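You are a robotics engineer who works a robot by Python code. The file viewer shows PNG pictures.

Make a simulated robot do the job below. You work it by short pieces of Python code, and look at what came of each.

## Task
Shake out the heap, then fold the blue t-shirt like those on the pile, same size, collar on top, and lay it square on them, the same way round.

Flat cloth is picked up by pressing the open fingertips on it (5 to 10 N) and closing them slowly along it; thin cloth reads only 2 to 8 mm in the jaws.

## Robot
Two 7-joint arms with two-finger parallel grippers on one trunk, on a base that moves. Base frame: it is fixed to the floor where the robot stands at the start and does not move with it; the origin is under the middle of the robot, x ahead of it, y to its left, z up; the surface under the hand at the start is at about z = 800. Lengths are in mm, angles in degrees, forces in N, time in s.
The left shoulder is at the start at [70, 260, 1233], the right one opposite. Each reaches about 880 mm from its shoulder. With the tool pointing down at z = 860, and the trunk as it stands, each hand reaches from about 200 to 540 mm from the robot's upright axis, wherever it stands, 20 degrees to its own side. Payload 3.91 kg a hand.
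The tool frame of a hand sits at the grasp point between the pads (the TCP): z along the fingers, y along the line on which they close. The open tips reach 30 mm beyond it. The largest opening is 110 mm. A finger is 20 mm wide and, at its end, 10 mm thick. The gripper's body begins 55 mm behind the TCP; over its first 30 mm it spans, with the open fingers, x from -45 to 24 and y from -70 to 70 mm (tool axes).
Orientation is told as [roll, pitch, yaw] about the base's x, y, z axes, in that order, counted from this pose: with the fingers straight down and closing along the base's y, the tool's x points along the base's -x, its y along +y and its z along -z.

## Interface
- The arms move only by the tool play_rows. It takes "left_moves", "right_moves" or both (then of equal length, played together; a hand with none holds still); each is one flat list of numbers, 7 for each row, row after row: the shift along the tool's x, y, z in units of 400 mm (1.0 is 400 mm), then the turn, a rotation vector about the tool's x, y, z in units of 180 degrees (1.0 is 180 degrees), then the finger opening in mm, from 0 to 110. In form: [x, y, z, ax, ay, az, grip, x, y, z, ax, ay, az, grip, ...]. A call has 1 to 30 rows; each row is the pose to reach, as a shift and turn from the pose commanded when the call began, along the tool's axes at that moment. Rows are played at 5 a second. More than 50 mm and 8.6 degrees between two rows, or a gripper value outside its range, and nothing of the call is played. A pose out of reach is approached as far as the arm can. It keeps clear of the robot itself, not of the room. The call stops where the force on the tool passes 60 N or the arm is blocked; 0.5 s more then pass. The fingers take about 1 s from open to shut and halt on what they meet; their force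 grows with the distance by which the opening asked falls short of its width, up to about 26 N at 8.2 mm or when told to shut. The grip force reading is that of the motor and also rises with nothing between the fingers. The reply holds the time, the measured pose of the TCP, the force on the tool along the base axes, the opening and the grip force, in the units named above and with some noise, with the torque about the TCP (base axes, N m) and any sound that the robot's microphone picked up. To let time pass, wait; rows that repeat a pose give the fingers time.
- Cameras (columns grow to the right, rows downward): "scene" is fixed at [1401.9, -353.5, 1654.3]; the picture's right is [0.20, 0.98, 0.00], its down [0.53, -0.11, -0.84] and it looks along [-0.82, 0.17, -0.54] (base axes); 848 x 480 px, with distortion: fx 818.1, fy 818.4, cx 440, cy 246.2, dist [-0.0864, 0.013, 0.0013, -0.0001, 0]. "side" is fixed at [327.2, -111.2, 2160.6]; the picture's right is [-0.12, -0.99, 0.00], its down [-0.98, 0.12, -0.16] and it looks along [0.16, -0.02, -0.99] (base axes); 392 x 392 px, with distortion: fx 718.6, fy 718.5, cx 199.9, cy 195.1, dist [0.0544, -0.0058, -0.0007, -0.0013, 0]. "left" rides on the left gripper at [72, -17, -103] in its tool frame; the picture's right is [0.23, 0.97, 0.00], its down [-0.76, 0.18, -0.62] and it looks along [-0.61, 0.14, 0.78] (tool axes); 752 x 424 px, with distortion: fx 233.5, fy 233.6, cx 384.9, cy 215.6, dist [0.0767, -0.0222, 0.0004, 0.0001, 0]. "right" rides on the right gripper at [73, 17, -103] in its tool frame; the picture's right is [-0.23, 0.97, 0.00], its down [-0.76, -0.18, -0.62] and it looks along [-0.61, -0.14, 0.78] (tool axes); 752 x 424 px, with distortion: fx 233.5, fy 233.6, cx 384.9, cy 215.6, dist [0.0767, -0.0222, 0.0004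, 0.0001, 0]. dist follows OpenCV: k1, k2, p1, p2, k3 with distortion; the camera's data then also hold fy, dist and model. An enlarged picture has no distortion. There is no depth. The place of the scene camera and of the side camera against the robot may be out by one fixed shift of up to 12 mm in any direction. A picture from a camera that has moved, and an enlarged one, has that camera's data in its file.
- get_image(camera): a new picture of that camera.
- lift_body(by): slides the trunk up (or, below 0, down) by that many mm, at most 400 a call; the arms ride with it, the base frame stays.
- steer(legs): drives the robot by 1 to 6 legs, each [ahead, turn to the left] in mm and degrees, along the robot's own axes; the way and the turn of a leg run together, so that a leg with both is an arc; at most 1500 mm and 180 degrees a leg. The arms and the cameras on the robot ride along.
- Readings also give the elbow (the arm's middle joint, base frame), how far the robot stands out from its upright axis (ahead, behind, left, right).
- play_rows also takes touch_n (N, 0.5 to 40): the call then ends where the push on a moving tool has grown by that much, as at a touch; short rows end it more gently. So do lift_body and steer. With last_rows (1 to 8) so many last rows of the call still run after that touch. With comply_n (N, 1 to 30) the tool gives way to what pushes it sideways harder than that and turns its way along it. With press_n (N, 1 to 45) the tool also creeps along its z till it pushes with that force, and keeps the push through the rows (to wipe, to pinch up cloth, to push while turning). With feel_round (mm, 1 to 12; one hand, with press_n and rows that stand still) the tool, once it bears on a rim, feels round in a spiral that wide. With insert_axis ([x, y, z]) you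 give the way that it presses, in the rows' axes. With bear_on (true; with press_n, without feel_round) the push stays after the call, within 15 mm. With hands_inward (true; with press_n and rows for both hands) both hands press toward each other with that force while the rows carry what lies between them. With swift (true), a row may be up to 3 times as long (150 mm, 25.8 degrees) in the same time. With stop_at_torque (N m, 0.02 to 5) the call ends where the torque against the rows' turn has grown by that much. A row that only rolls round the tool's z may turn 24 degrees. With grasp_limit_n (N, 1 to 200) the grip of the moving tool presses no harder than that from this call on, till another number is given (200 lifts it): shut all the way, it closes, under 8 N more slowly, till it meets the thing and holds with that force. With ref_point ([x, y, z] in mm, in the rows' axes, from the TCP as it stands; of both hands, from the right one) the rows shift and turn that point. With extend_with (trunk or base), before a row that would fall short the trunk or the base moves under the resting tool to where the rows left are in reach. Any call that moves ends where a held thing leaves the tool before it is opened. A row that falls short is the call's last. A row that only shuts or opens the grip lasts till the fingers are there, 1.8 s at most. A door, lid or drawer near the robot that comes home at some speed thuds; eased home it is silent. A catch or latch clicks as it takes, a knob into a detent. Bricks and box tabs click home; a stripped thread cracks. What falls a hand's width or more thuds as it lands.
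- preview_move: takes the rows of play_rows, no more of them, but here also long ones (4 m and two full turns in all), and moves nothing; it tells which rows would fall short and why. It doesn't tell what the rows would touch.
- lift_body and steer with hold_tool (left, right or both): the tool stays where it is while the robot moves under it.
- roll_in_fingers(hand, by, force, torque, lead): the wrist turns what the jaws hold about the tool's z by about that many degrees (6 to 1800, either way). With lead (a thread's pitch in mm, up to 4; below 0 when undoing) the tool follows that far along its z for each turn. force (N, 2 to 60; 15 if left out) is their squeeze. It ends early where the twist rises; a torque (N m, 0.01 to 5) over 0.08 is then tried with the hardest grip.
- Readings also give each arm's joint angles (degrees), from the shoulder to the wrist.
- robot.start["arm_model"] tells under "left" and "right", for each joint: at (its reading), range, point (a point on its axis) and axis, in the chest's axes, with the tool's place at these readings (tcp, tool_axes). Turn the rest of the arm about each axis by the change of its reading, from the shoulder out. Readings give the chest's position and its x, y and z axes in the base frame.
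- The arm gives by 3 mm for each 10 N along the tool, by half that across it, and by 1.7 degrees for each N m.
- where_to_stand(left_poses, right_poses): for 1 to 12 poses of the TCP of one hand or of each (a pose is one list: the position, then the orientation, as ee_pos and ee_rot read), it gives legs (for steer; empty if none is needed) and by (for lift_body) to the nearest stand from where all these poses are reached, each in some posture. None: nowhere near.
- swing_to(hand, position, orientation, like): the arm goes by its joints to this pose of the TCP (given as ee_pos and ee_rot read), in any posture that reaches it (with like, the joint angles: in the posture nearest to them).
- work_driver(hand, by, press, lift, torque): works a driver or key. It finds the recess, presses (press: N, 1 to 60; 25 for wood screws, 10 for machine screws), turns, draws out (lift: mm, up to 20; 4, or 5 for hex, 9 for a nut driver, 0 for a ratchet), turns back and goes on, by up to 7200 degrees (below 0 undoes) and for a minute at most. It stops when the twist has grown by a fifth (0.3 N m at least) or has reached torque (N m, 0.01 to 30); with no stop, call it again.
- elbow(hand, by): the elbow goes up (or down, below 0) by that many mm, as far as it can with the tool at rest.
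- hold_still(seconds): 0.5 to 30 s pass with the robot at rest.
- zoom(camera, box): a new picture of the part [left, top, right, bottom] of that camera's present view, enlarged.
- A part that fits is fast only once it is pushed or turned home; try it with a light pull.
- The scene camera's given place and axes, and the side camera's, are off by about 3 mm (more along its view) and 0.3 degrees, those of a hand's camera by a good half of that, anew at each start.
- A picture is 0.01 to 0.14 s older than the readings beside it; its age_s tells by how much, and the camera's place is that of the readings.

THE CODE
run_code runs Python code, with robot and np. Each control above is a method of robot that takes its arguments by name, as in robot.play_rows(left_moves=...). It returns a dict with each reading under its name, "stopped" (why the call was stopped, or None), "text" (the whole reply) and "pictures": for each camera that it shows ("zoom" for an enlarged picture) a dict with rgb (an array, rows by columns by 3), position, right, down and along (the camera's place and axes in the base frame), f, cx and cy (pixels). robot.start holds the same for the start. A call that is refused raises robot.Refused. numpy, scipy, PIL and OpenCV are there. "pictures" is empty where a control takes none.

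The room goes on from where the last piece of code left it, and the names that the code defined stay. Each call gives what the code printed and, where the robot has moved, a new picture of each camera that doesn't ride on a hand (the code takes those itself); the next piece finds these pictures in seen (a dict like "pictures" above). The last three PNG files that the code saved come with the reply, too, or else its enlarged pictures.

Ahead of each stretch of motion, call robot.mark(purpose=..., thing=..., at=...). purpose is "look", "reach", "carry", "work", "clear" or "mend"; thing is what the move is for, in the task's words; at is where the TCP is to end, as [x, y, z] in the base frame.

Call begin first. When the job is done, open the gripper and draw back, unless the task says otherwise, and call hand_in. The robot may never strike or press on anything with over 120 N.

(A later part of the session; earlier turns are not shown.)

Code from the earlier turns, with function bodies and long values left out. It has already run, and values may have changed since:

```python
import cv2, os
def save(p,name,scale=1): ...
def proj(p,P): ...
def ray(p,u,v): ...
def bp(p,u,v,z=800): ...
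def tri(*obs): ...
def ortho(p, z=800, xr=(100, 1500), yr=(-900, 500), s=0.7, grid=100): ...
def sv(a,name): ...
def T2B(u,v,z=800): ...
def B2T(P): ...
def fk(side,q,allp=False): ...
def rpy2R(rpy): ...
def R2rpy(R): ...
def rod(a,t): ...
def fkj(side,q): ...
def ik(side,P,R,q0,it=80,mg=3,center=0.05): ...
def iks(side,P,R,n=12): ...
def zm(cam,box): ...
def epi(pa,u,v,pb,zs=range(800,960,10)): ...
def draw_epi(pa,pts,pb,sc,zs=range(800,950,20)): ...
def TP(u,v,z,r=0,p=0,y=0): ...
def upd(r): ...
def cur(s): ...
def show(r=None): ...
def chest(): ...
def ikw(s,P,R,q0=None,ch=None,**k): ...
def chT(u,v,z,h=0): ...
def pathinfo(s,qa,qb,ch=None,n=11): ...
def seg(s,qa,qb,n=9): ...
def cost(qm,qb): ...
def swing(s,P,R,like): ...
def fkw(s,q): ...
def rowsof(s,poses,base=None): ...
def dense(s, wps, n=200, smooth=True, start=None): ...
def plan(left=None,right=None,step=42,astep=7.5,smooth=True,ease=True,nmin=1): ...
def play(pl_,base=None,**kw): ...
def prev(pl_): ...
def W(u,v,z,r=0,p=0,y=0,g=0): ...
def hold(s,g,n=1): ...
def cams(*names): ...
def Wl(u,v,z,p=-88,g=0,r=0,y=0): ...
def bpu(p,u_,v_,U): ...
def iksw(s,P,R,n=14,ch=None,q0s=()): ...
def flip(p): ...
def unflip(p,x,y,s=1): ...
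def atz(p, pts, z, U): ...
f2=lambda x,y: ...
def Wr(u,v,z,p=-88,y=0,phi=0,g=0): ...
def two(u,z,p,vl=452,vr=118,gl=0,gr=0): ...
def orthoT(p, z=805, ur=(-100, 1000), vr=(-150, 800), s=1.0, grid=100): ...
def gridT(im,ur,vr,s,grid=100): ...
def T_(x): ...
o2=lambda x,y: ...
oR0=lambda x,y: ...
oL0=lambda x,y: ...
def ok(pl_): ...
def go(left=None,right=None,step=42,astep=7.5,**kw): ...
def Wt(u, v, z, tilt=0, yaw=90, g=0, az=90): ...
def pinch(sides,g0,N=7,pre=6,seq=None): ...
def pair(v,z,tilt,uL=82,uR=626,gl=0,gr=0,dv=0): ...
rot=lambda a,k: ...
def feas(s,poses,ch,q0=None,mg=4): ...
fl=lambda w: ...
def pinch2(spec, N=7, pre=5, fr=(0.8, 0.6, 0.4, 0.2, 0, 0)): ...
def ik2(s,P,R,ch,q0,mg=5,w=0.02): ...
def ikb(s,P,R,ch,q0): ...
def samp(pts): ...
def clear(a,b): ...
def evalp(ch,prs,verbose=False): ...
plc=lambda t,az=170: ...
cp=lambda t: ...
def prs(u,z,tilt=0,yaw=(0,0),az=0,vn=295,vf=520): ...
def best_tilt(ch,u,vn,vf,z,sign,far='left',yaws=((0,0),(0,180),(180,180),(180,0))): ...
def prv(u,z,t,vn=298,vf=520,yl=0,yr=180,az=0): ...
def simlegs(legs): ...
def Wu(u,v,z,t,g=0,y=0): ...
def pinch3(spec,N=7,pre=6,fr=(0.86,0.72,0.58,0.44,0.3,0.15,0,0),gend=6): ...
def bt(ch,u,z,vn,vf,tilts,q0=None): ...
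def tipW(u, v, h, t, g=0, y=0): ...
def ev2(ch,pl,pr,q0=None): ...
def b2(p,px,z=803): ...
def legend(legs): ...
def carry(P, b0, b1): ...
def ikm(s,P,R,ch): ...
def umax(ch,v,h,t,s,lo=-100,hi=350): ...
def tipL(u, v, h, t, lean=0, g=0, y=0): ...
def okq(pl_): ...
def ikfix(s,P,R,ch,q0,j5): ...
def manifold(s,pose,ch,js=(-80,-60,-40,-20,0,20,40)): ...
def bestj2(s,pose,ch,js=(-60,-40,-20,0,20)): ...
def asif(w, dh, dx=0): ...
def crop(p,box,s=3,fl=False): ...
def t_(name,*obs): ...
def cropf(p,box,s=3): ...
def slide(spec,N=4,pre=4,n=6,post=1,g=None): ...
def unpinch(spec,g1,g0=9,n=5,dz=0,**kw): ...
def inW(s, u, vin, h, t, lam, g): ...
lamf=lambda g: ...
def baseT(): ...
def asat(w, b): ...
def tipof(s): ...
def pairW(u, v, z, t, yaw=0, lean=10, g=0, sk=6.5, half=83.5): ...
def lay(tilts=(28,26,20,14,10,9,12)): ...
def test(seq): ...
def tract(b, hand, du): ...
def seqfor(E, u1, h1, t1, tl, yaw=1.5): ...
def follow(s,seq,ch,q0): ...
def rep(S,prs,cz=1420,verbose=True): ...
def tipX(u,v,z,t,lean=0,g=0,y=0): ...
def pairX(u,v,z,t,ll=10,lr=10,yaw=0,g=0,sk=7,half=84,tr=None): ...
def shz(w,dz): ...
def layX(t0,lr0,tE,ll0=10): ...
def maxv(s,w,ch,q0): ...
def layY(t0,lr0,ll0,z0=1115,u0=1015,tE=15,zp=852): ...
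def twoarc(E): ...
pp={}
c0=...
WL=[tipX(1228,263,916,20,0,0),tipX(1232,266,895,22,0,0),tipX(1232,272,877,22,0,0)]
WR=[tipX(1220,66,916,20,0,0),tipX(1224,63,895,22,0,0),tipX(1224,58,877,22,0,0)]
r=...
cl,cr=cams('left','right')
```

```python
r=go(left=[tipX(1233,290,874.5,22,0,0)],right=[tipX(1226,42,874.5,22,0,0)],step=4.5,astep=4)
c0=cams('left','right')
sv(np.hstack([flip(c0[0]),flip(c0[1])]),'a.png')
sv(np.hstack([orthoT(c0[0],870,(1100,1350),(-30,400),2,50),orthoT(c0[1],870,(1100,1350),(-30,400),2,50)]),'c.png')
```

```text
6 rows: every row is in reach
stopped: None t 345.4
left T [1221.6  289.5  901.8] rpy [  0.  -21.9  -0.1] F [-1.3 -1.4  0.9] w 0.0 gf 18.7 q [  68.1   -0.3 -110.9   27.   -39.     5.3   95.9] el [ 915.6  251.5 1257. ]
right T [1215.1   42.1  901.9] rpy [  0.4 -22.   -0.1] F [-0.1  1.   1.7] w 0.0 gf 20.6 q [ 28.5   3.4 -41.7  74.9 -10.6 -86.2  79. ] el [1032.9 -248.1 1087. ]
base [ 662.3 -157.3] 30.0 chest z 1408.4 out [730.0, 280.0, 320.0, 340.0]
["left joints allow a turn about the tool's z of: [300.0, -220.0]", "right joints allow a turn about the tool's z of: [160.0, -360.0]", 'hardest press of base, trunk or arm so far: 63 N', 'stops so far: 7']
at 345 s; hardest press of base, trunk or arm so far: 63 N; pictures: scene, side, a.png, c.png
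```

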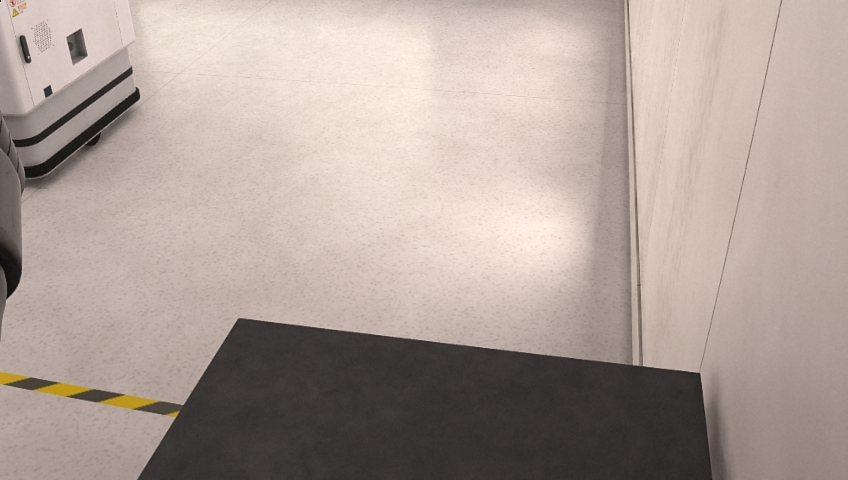

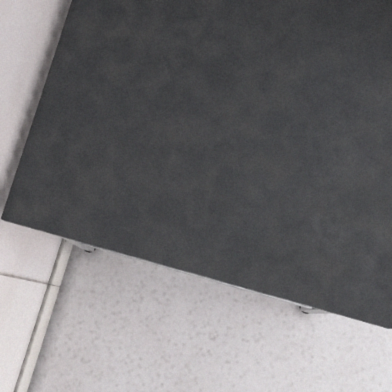

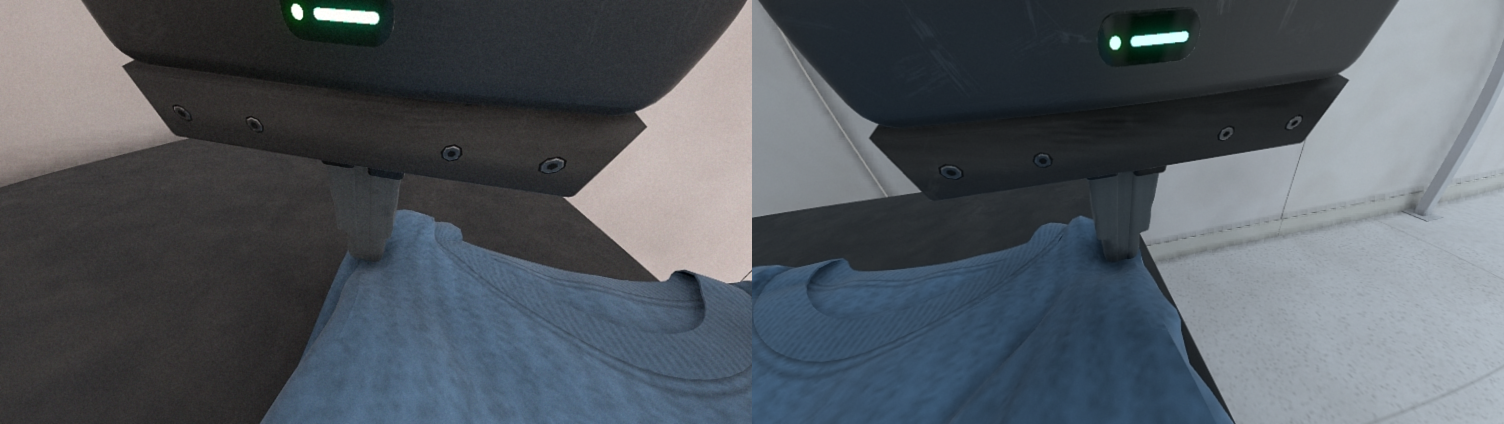

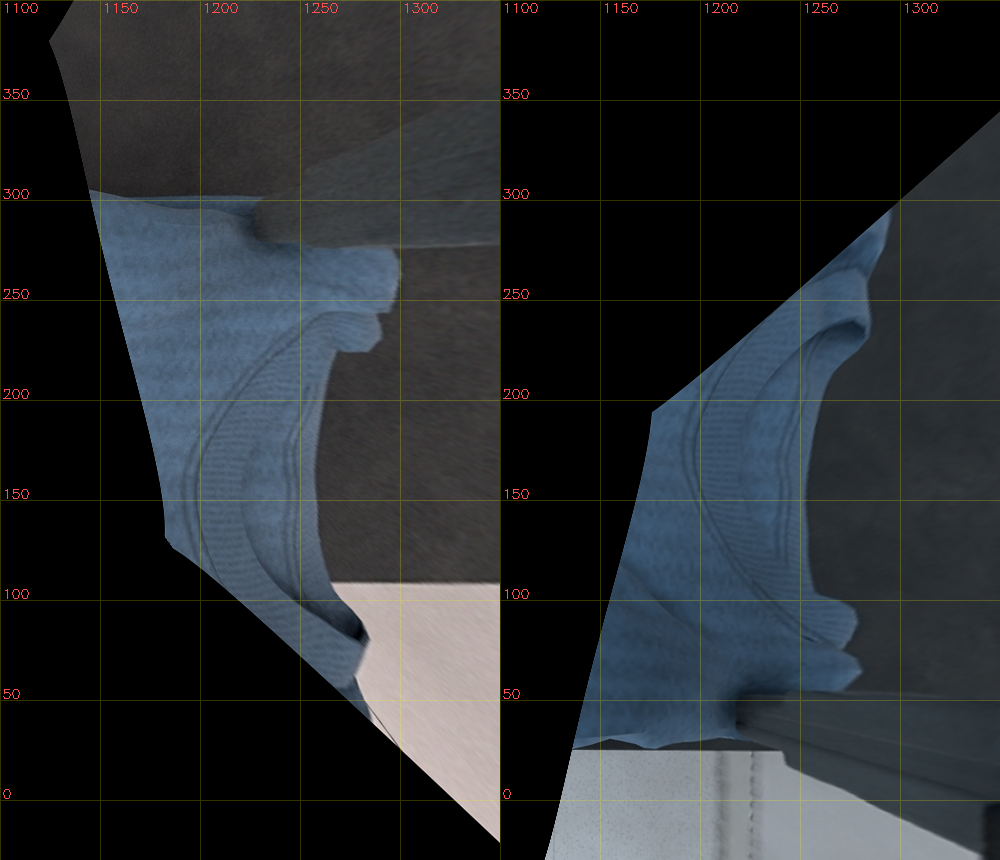

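```python
def camat(s,w):
    c=c0[0] if s=='left' else c0[1];P,R=cur(s);d={k:v for k,v in c.items()}
    M=w[1]@R.T
    d['position']=w[0]+M@(np.array(c['position'])-P)
    for k in('right','down','along'): d[k]=M@np.array(c[k])
    return d
cor=[T2B(u,v,880) for u,v in((925,20),(925,315),(1295,315),(1295,20))]
def vis(s,w):
    c=camat(s,w);return [tuple((np.array([751,423])-proj(c,X)).round().astype(int).tolist()) for X in cor],B2T(c['position']).round()
for w in[tipX(880,380,1080,20,0,60,-10),tipX(900,420,1100,18,0,60,0),tipX(920,400,1130,15,0,60,5)]:
    print('L',vis('left',w),okq(plan(left=[tipX(1215,300,940,22,0,20),w])))
for w in[tipX(1050,-130,1030,25,0,60,45),tipX(1080,-90,1080,25,0,60,70),tipX(1100,-40,1100,25,0,60,80),tipX(1000,-100,1060,28,0,60,20),tipX(1080,-60,1080,30,0,60,60)]:
    print('R',vis('right',w),okq(plan(right=[tipX(1208,30,940,22,0,20),w])))
```

```text
L ([(656, 378), (408, 352), (392, 201), (507, 211)], array([ 766.,  384., 1181.])) (12, 'every row is in reach')
L ([(-9223372036854775808, -9223372036854775808), (447, 394), (436, 214), (574, 239)], array([ 791.,  404., 1205.])) (12, 'every row is in reach')
L ([(-9223372036854775808, -9223372036854775808), (424, 415), (440, 222), (587, 257)], array([ 818.,  375., 1241.])) (12, 'every row is in reach')
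R ([(152, 430), (73, 299), (282, 198), (377, 220)], array([ 951., -203., 1120.])) (10, 'right hand would fall short: row 10 (row 10: joint 4 at its end (1 is at the shoulder); short by 18.0 mm and 2.0 degrees; the last pose is in reach wi')
R ([(205, 410), (206, 263), (362, 206), (447, 262)], array([1022., -198., 1170.])) (12, "right hand would fall short: row 8, 9, 10, 11, 12 (row 8: the arm would meet the robot's body; short by 24.0 mm and 8.0 degrees; another posture of th")
R ([(205, 446), (235, 267), (393, 220), (486, 306)], array([1061., -157., 1190.])) (14, "right hand would fall short: row 8, 9, 10, 11, 12, 13, 14 (row 8: the arm would meet the robot's body; short by 19.0 mm and 7.0 degrees; another postu")
R ([(214, 521), (-9223372036854775808, -9223372036854775808), (218, 242), (340, 239)], array([ 875., -126., 1144.])) (10, 'right hand would fall short: row 6, 7, 8, 9, 10 (row 6: joint 6 at its end (1 is at the shoulder); short by 35.0 mm and 3.0 degrees; the last pose is ')
R ([(181, 519), (161, 316), (342, 229), (442, 277)], array([1000., -163., 1159.])) (11, "right hand would fall short: row 11 (row 11: the arm would meet the robot's body; short by 6.0 mm and 2.0 degrees; another posture of the arm reaches ")
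at 345 s; hardest press of base, trunk or arm so far: 63 N; pictures: scene, side
```

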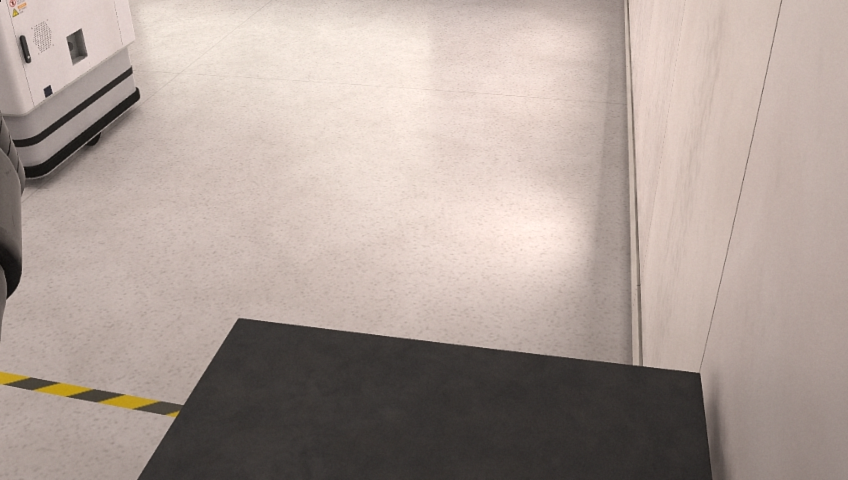

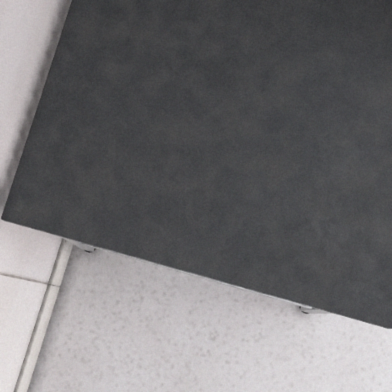

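```python
wl=tipX(880,395,1095,16,0,70,-10);print('L',vis('left',wl),okq(plan(left=[tipX(1215,300,940,22,0,20),wl])))
pick=None
for w in[tipX(1110,-110,1060,24,0,70,65),tipX(1120,-110,1040,26,0,70,65),tipX(1130,-90,1030,30,0,70,65),tipX(1100,-120,1020,30,0,70,55),tipX(1130,-100,1000,32,0,70,65)]:
    n,t=okq(plan(right=[tipX(1208,30,940,22,0,20),w]));print('R',vis('right',w),t[:90])
    if pick is None and 'every' in t: pick=w
if pick is not None:
    robot.mark(purpose="clear",thing="hands away from the pile",at=list(wl[0]))
    r=go(left=[tipX(1230,292,900,22,0,0),tipX(1205,304,950,22,0,20),wl],right=[tipX(1223,40,900,22,0,0),tipX(1206,24,945,22,0,20),pick],step=40,astep=7)
    cl,cr=cams('left','right')
    sv(np.vstack([cropf(cl,(300,150,752,424),3),]),'a.png')
    sv(cropf(cr,(80,150,532,424),3),'b.png')
    sv(np.hstack([orthoT(cl,880,(880,1340),(-30,360),1.6,50),orthoT(cr,880,(880,1340),(-30,360),1.6,50)]),'c.png')
```

```text
L ([(655, 369), (419, 346), (399, 194), (515, 202)], array([ 773.,  397., 1204.])) (13, 'every row is in reach')
R ([(149, 422), (158, 266), (333, 200), (414, 250)], array([1043., -211., 1152.])) right hand would fall short: row 8, 9, 10, 11, 12 (row 8: the arm would meet the robot's b
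R ([(120, 428), (147, 267), (329, 201), (411, 248)], array([1052., -214., 1128.])) right hand would fall short: row 8, 9, 10, 11, 12 (row 8: the arm would meet the robot's b
R ([(86, 472), (136, 284), (331, 213), (419, 261)], array([1059., -199., 1109.])) right hand would fall short: row 9, 10, 11, 12 (row 9: the arm would meet the robot's body
R ([(92, 460), (95, 295), (304, 210), (393, 241)], array([1011., -215., 1099.])) every row is in reach
R ([(63, 444), (130, 273), (329, 207), (415, 247)], array([1058., -212., 1075.])) every row is in reach
13 rows: every row is in reach
stopped: None t 350.1
left T [ 872.   397.8 1123.5] rpy [ -0.2 -16.  -10.1] F [-0.9 -0.4 -0.2] w 68.4 gf 0.3 q [  96.9   67.5 -105.8  121.6  -64.9   -6.1  102.5] el [ 581.4  485.  1420. ]
right T [1090.9 -131.6 1046.6] rpy [ -0.1 -30.1  55. ] F [-0.1  0.5  0.7] w 71.1 gf 0.0 q [   6.6   28.1  -48.2  141.1   53.2 -100.7  -20.1] el [ 986.7 -453.5 1068. ]
base [ 662.4 -157.2] 30.0 chest z 1407.7 out [490.0, 280.0, 670.0, 500.0]
["left joints allow a turn about the tool's z of: [270.0, -70.0]", "right joints allow a turn about the tool's z of: [200.0, 0.0]", 'hardest press of base, trunk or arm so far: 63 N', 'stops so far: 7']
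at 350 s; hardest press of base, trunk or arm so far: 63 N; pictures: scene, side, a.png, b.png, c.png
```

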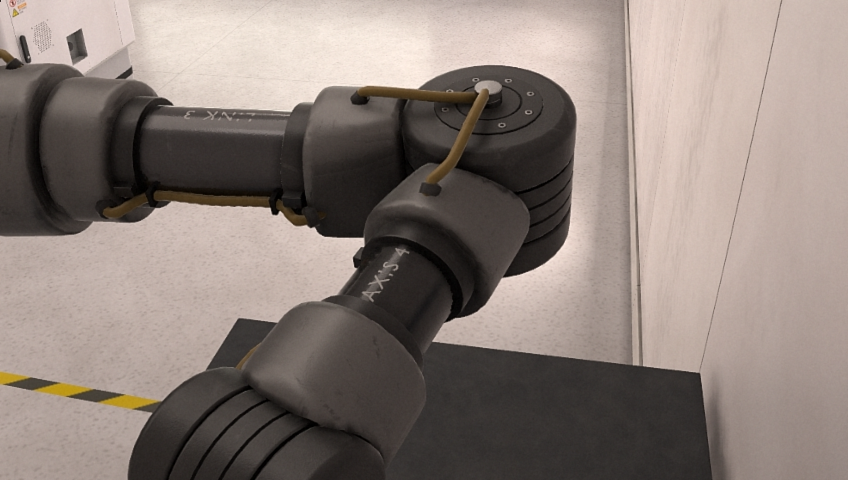

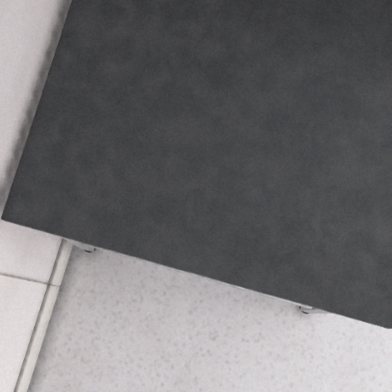

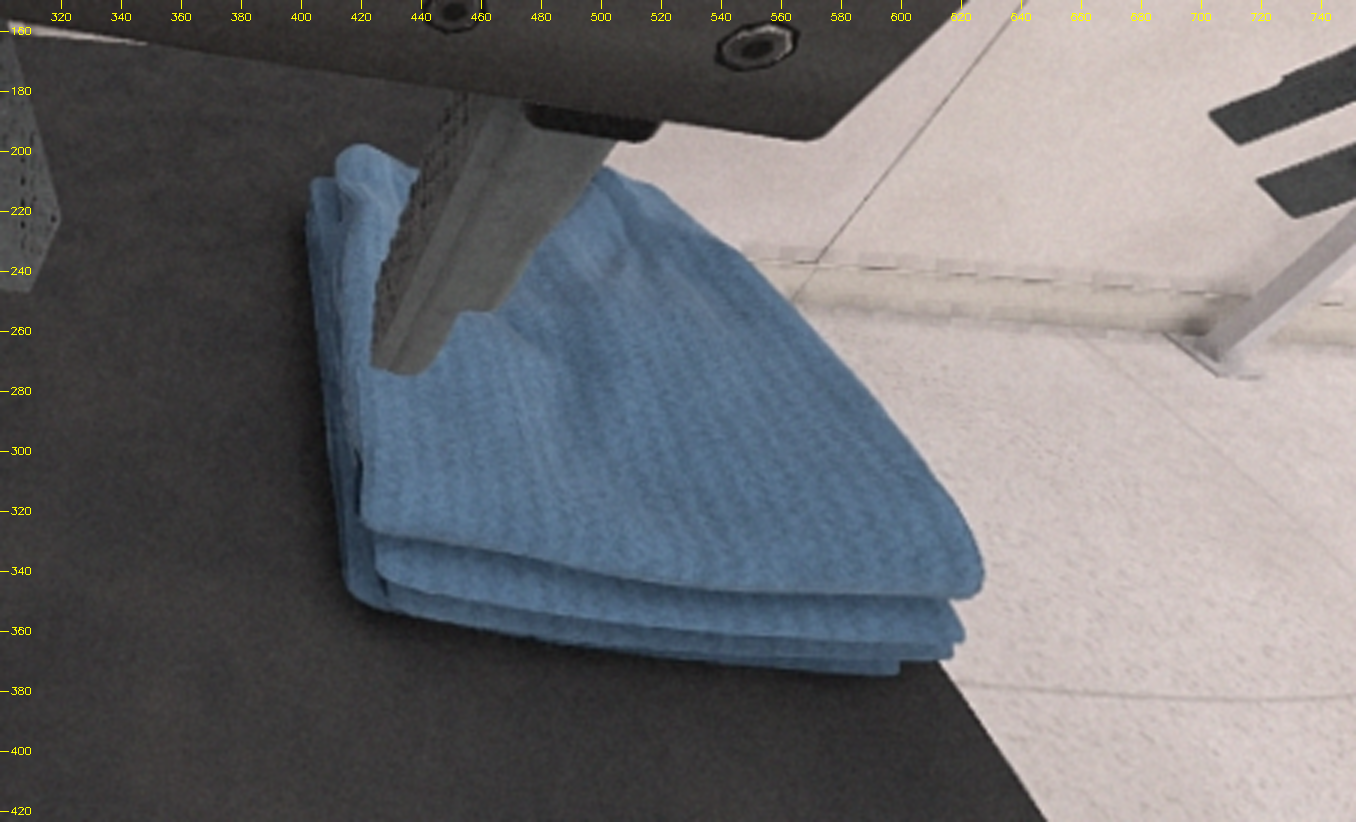

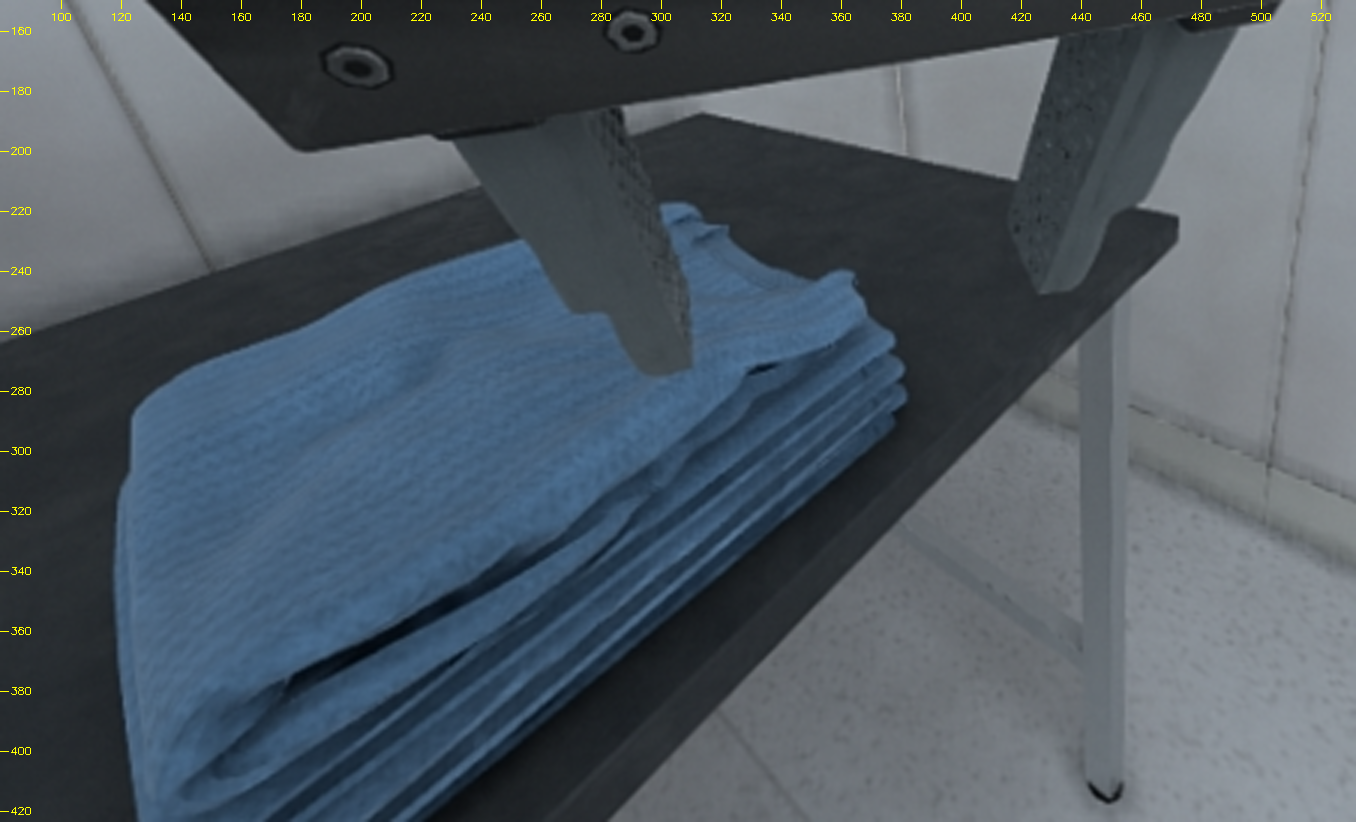

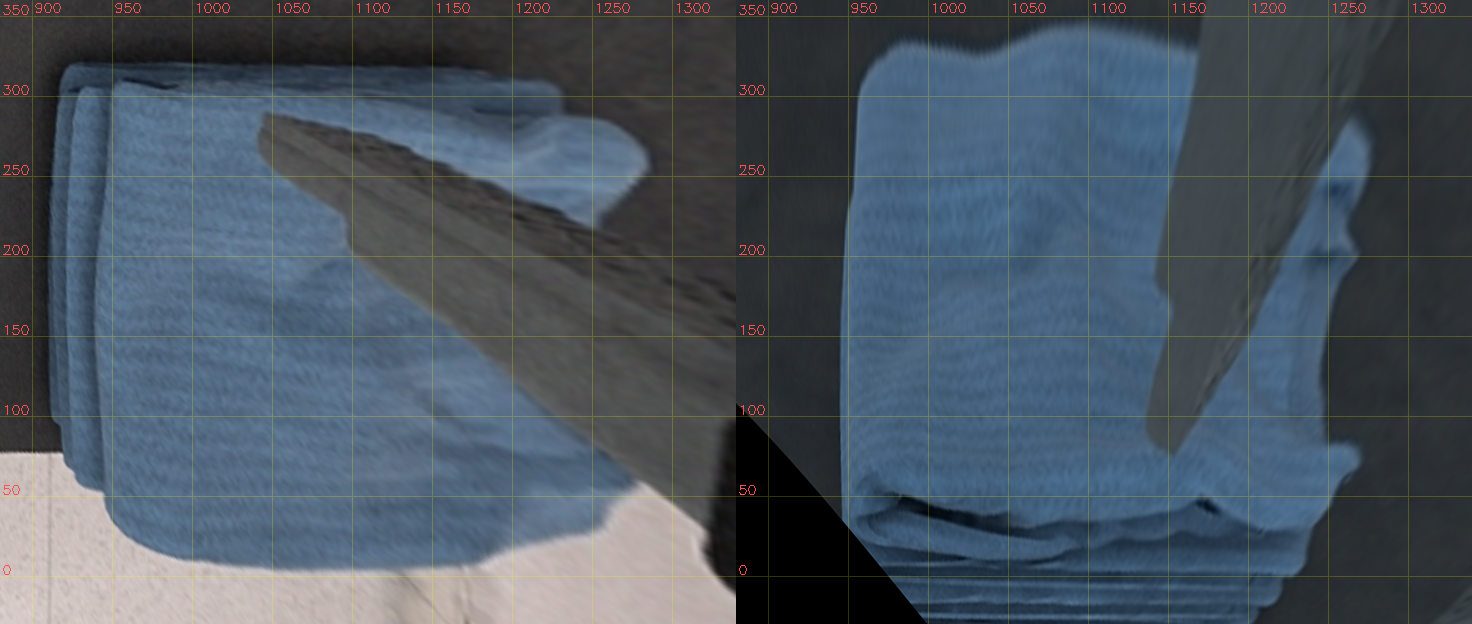

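```python
def tf(name,a,b): t_(name,(cl,*unflip(cl,*a)),(cr,*unflip(cr,*b)))
tf('far shoulder top',(420,198),(305,217))
tf('far fold corner, mine',(421,323),(124,288))
tf('near fold corner, mine',(625,346),(141,413))
tf('near shoulder',(514,211),(366,250))
tf('far fold corner, pile top',(428,341),(120,313))
# height of the top face by matching its texture between the two views
def gray(p,z,ur,vr):
    a=orthoT(p,z,ur,vr,1.0,0).astype(np.float32).mean(2);return a-cv2.GaussianBlur(a,(0,0),9)
for (u,v) in[(1000,90),(1000,170),(1000,250),(1080,70),(1080,130)]:
    sc_=[]
    for z in range(866,925,2):
        a=cv2.GaussianBlur(gray(cl,z,(u-45,u+45),(v-45,v+45)),(0,0),1.5)[12:-12,12:-12];b=cv2.GaussianBlur(gray(cr,z,(u-45,u+45),(v-45,v+45)),(0,0),1.5)[12:-12,12:-12]
        sc_.append((round(float(np.corrcoef(a.ravel(),b.ravel())[0,1]),2),z))
    print(u,v,sorted(sc_)[-3:])
def over(p,s=3,box=None):
    im=cropf(p,box,s).copy()
    for z,col in((860,(255,255,0)),(893,(255,60,60))):
        pts=[(937,30),(937,306),(1264,306),(1284,235),(1284,95),(1262,30),(937,30)]
        for a,b in zip(pts[:-1],pts[1:]):
            for f in np.linspace(0,1,30):
                q=np.array([751,423])-proj(p,T2B(a[0]+(b[0]-a[0])*f,a[1]+(b[1]-a[1])*f,z))
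                if np.all(np.isfinite(q)): cv2.circle(im,(int((q[0]-box[0]+.5)*s),int((q[1]-box[1]+.5)*s)),1,col,-1)
    return im
sv(over(cl,4,(380,180,660,390)),'a.png');sv(over(cr,4,(100,200,400,424)),'b.png')
```

```text
far shoulder top [1267.  264.  887.] [2.1, 2.1]
far fold corner, mine [956. 307. 877.] [0.0, 0.0]
near fold corner, mine [953.  35. 879.] [2.5, 2.5]
near shoulder [1247.   43.  883.] [2.0, 2.0]
far fold corner, pile top [943. 292. 848.] [3.2, 3.2]
1000 90 [(0.14, 878), (0.15, 896), (0.17, 866)]
1000 170 [(0.2, 890), (0.22, 884), (0.25, 886)]
1000 250 [(0.14, 902), (0.15, 918), (0.28, 890)]
1080 70 [(0.23, 920), (0.24, 890), (0.3, 884)]
1080 130 [(0.15, 902), (0.18, 890), (0.19, 872)]
at 350 s; hardest press of base, trunk or arm so far: 63 N; pictures: a.png, b.png
```

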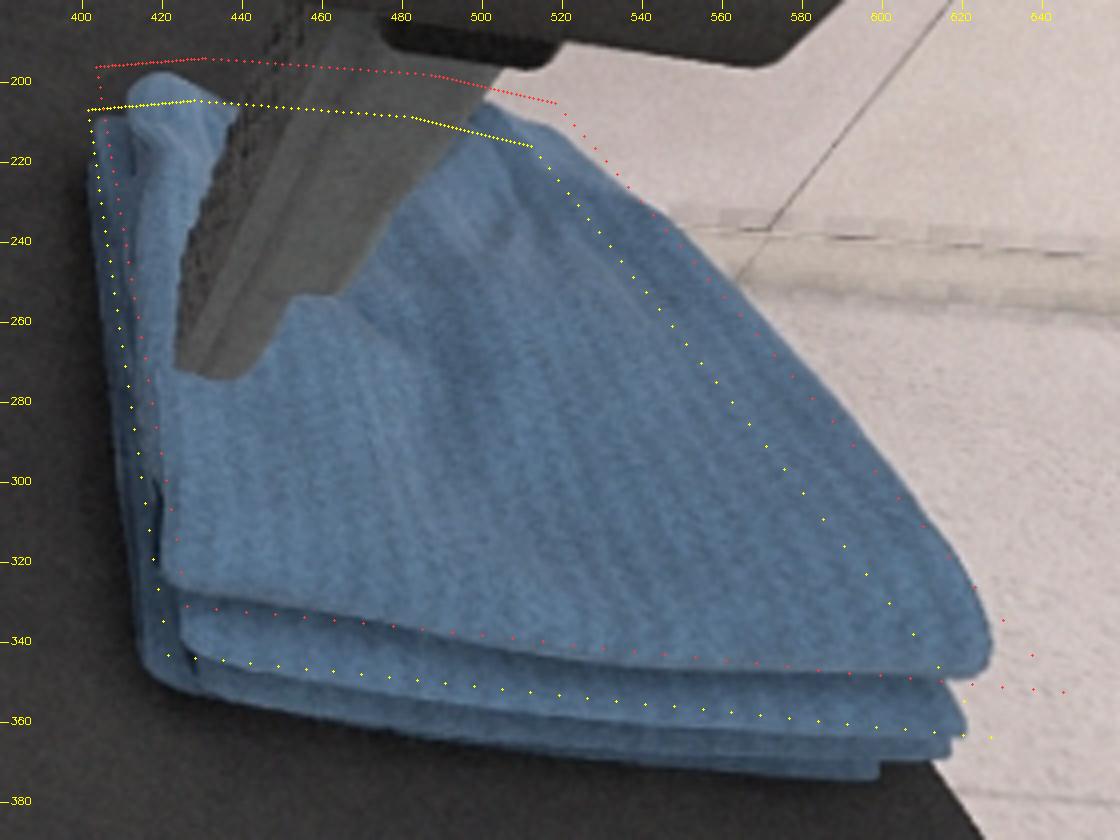

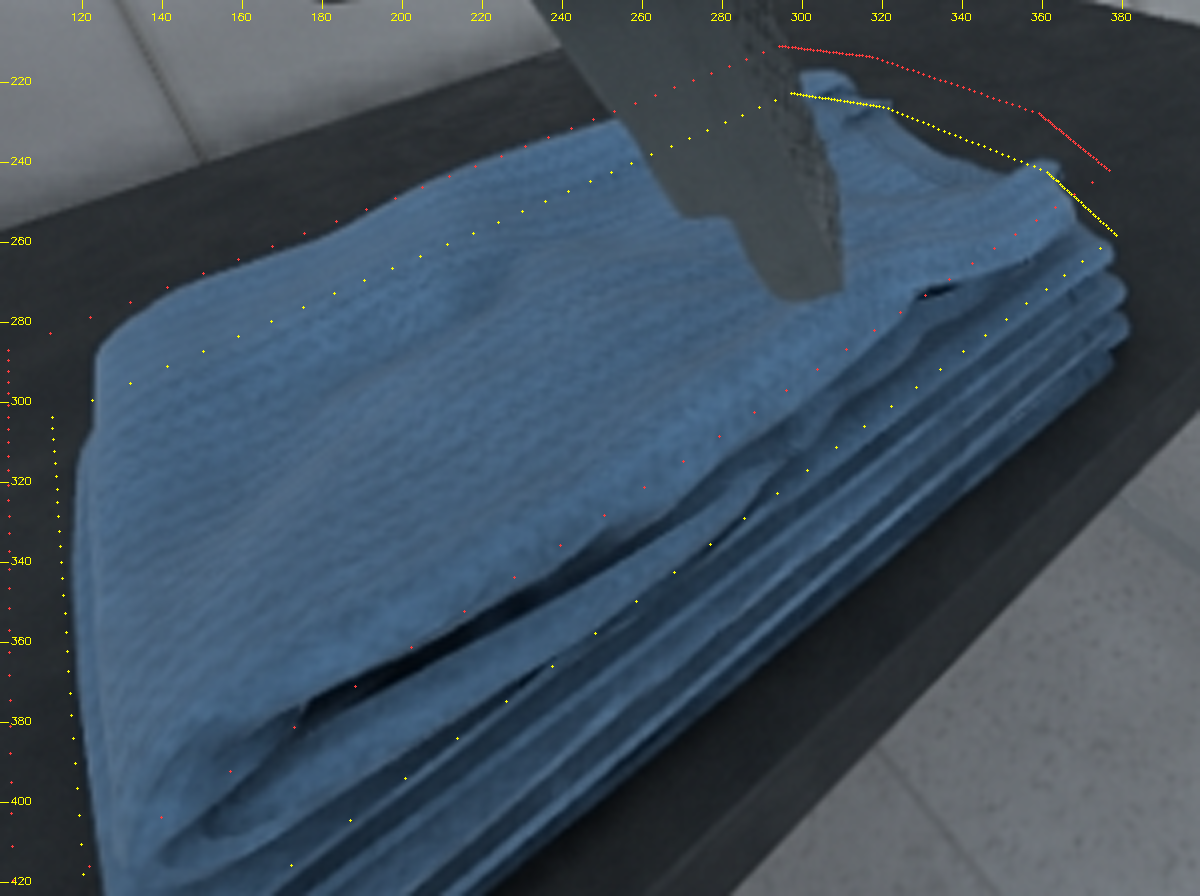

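Request:
hand_in()

```text
Handed in.
```

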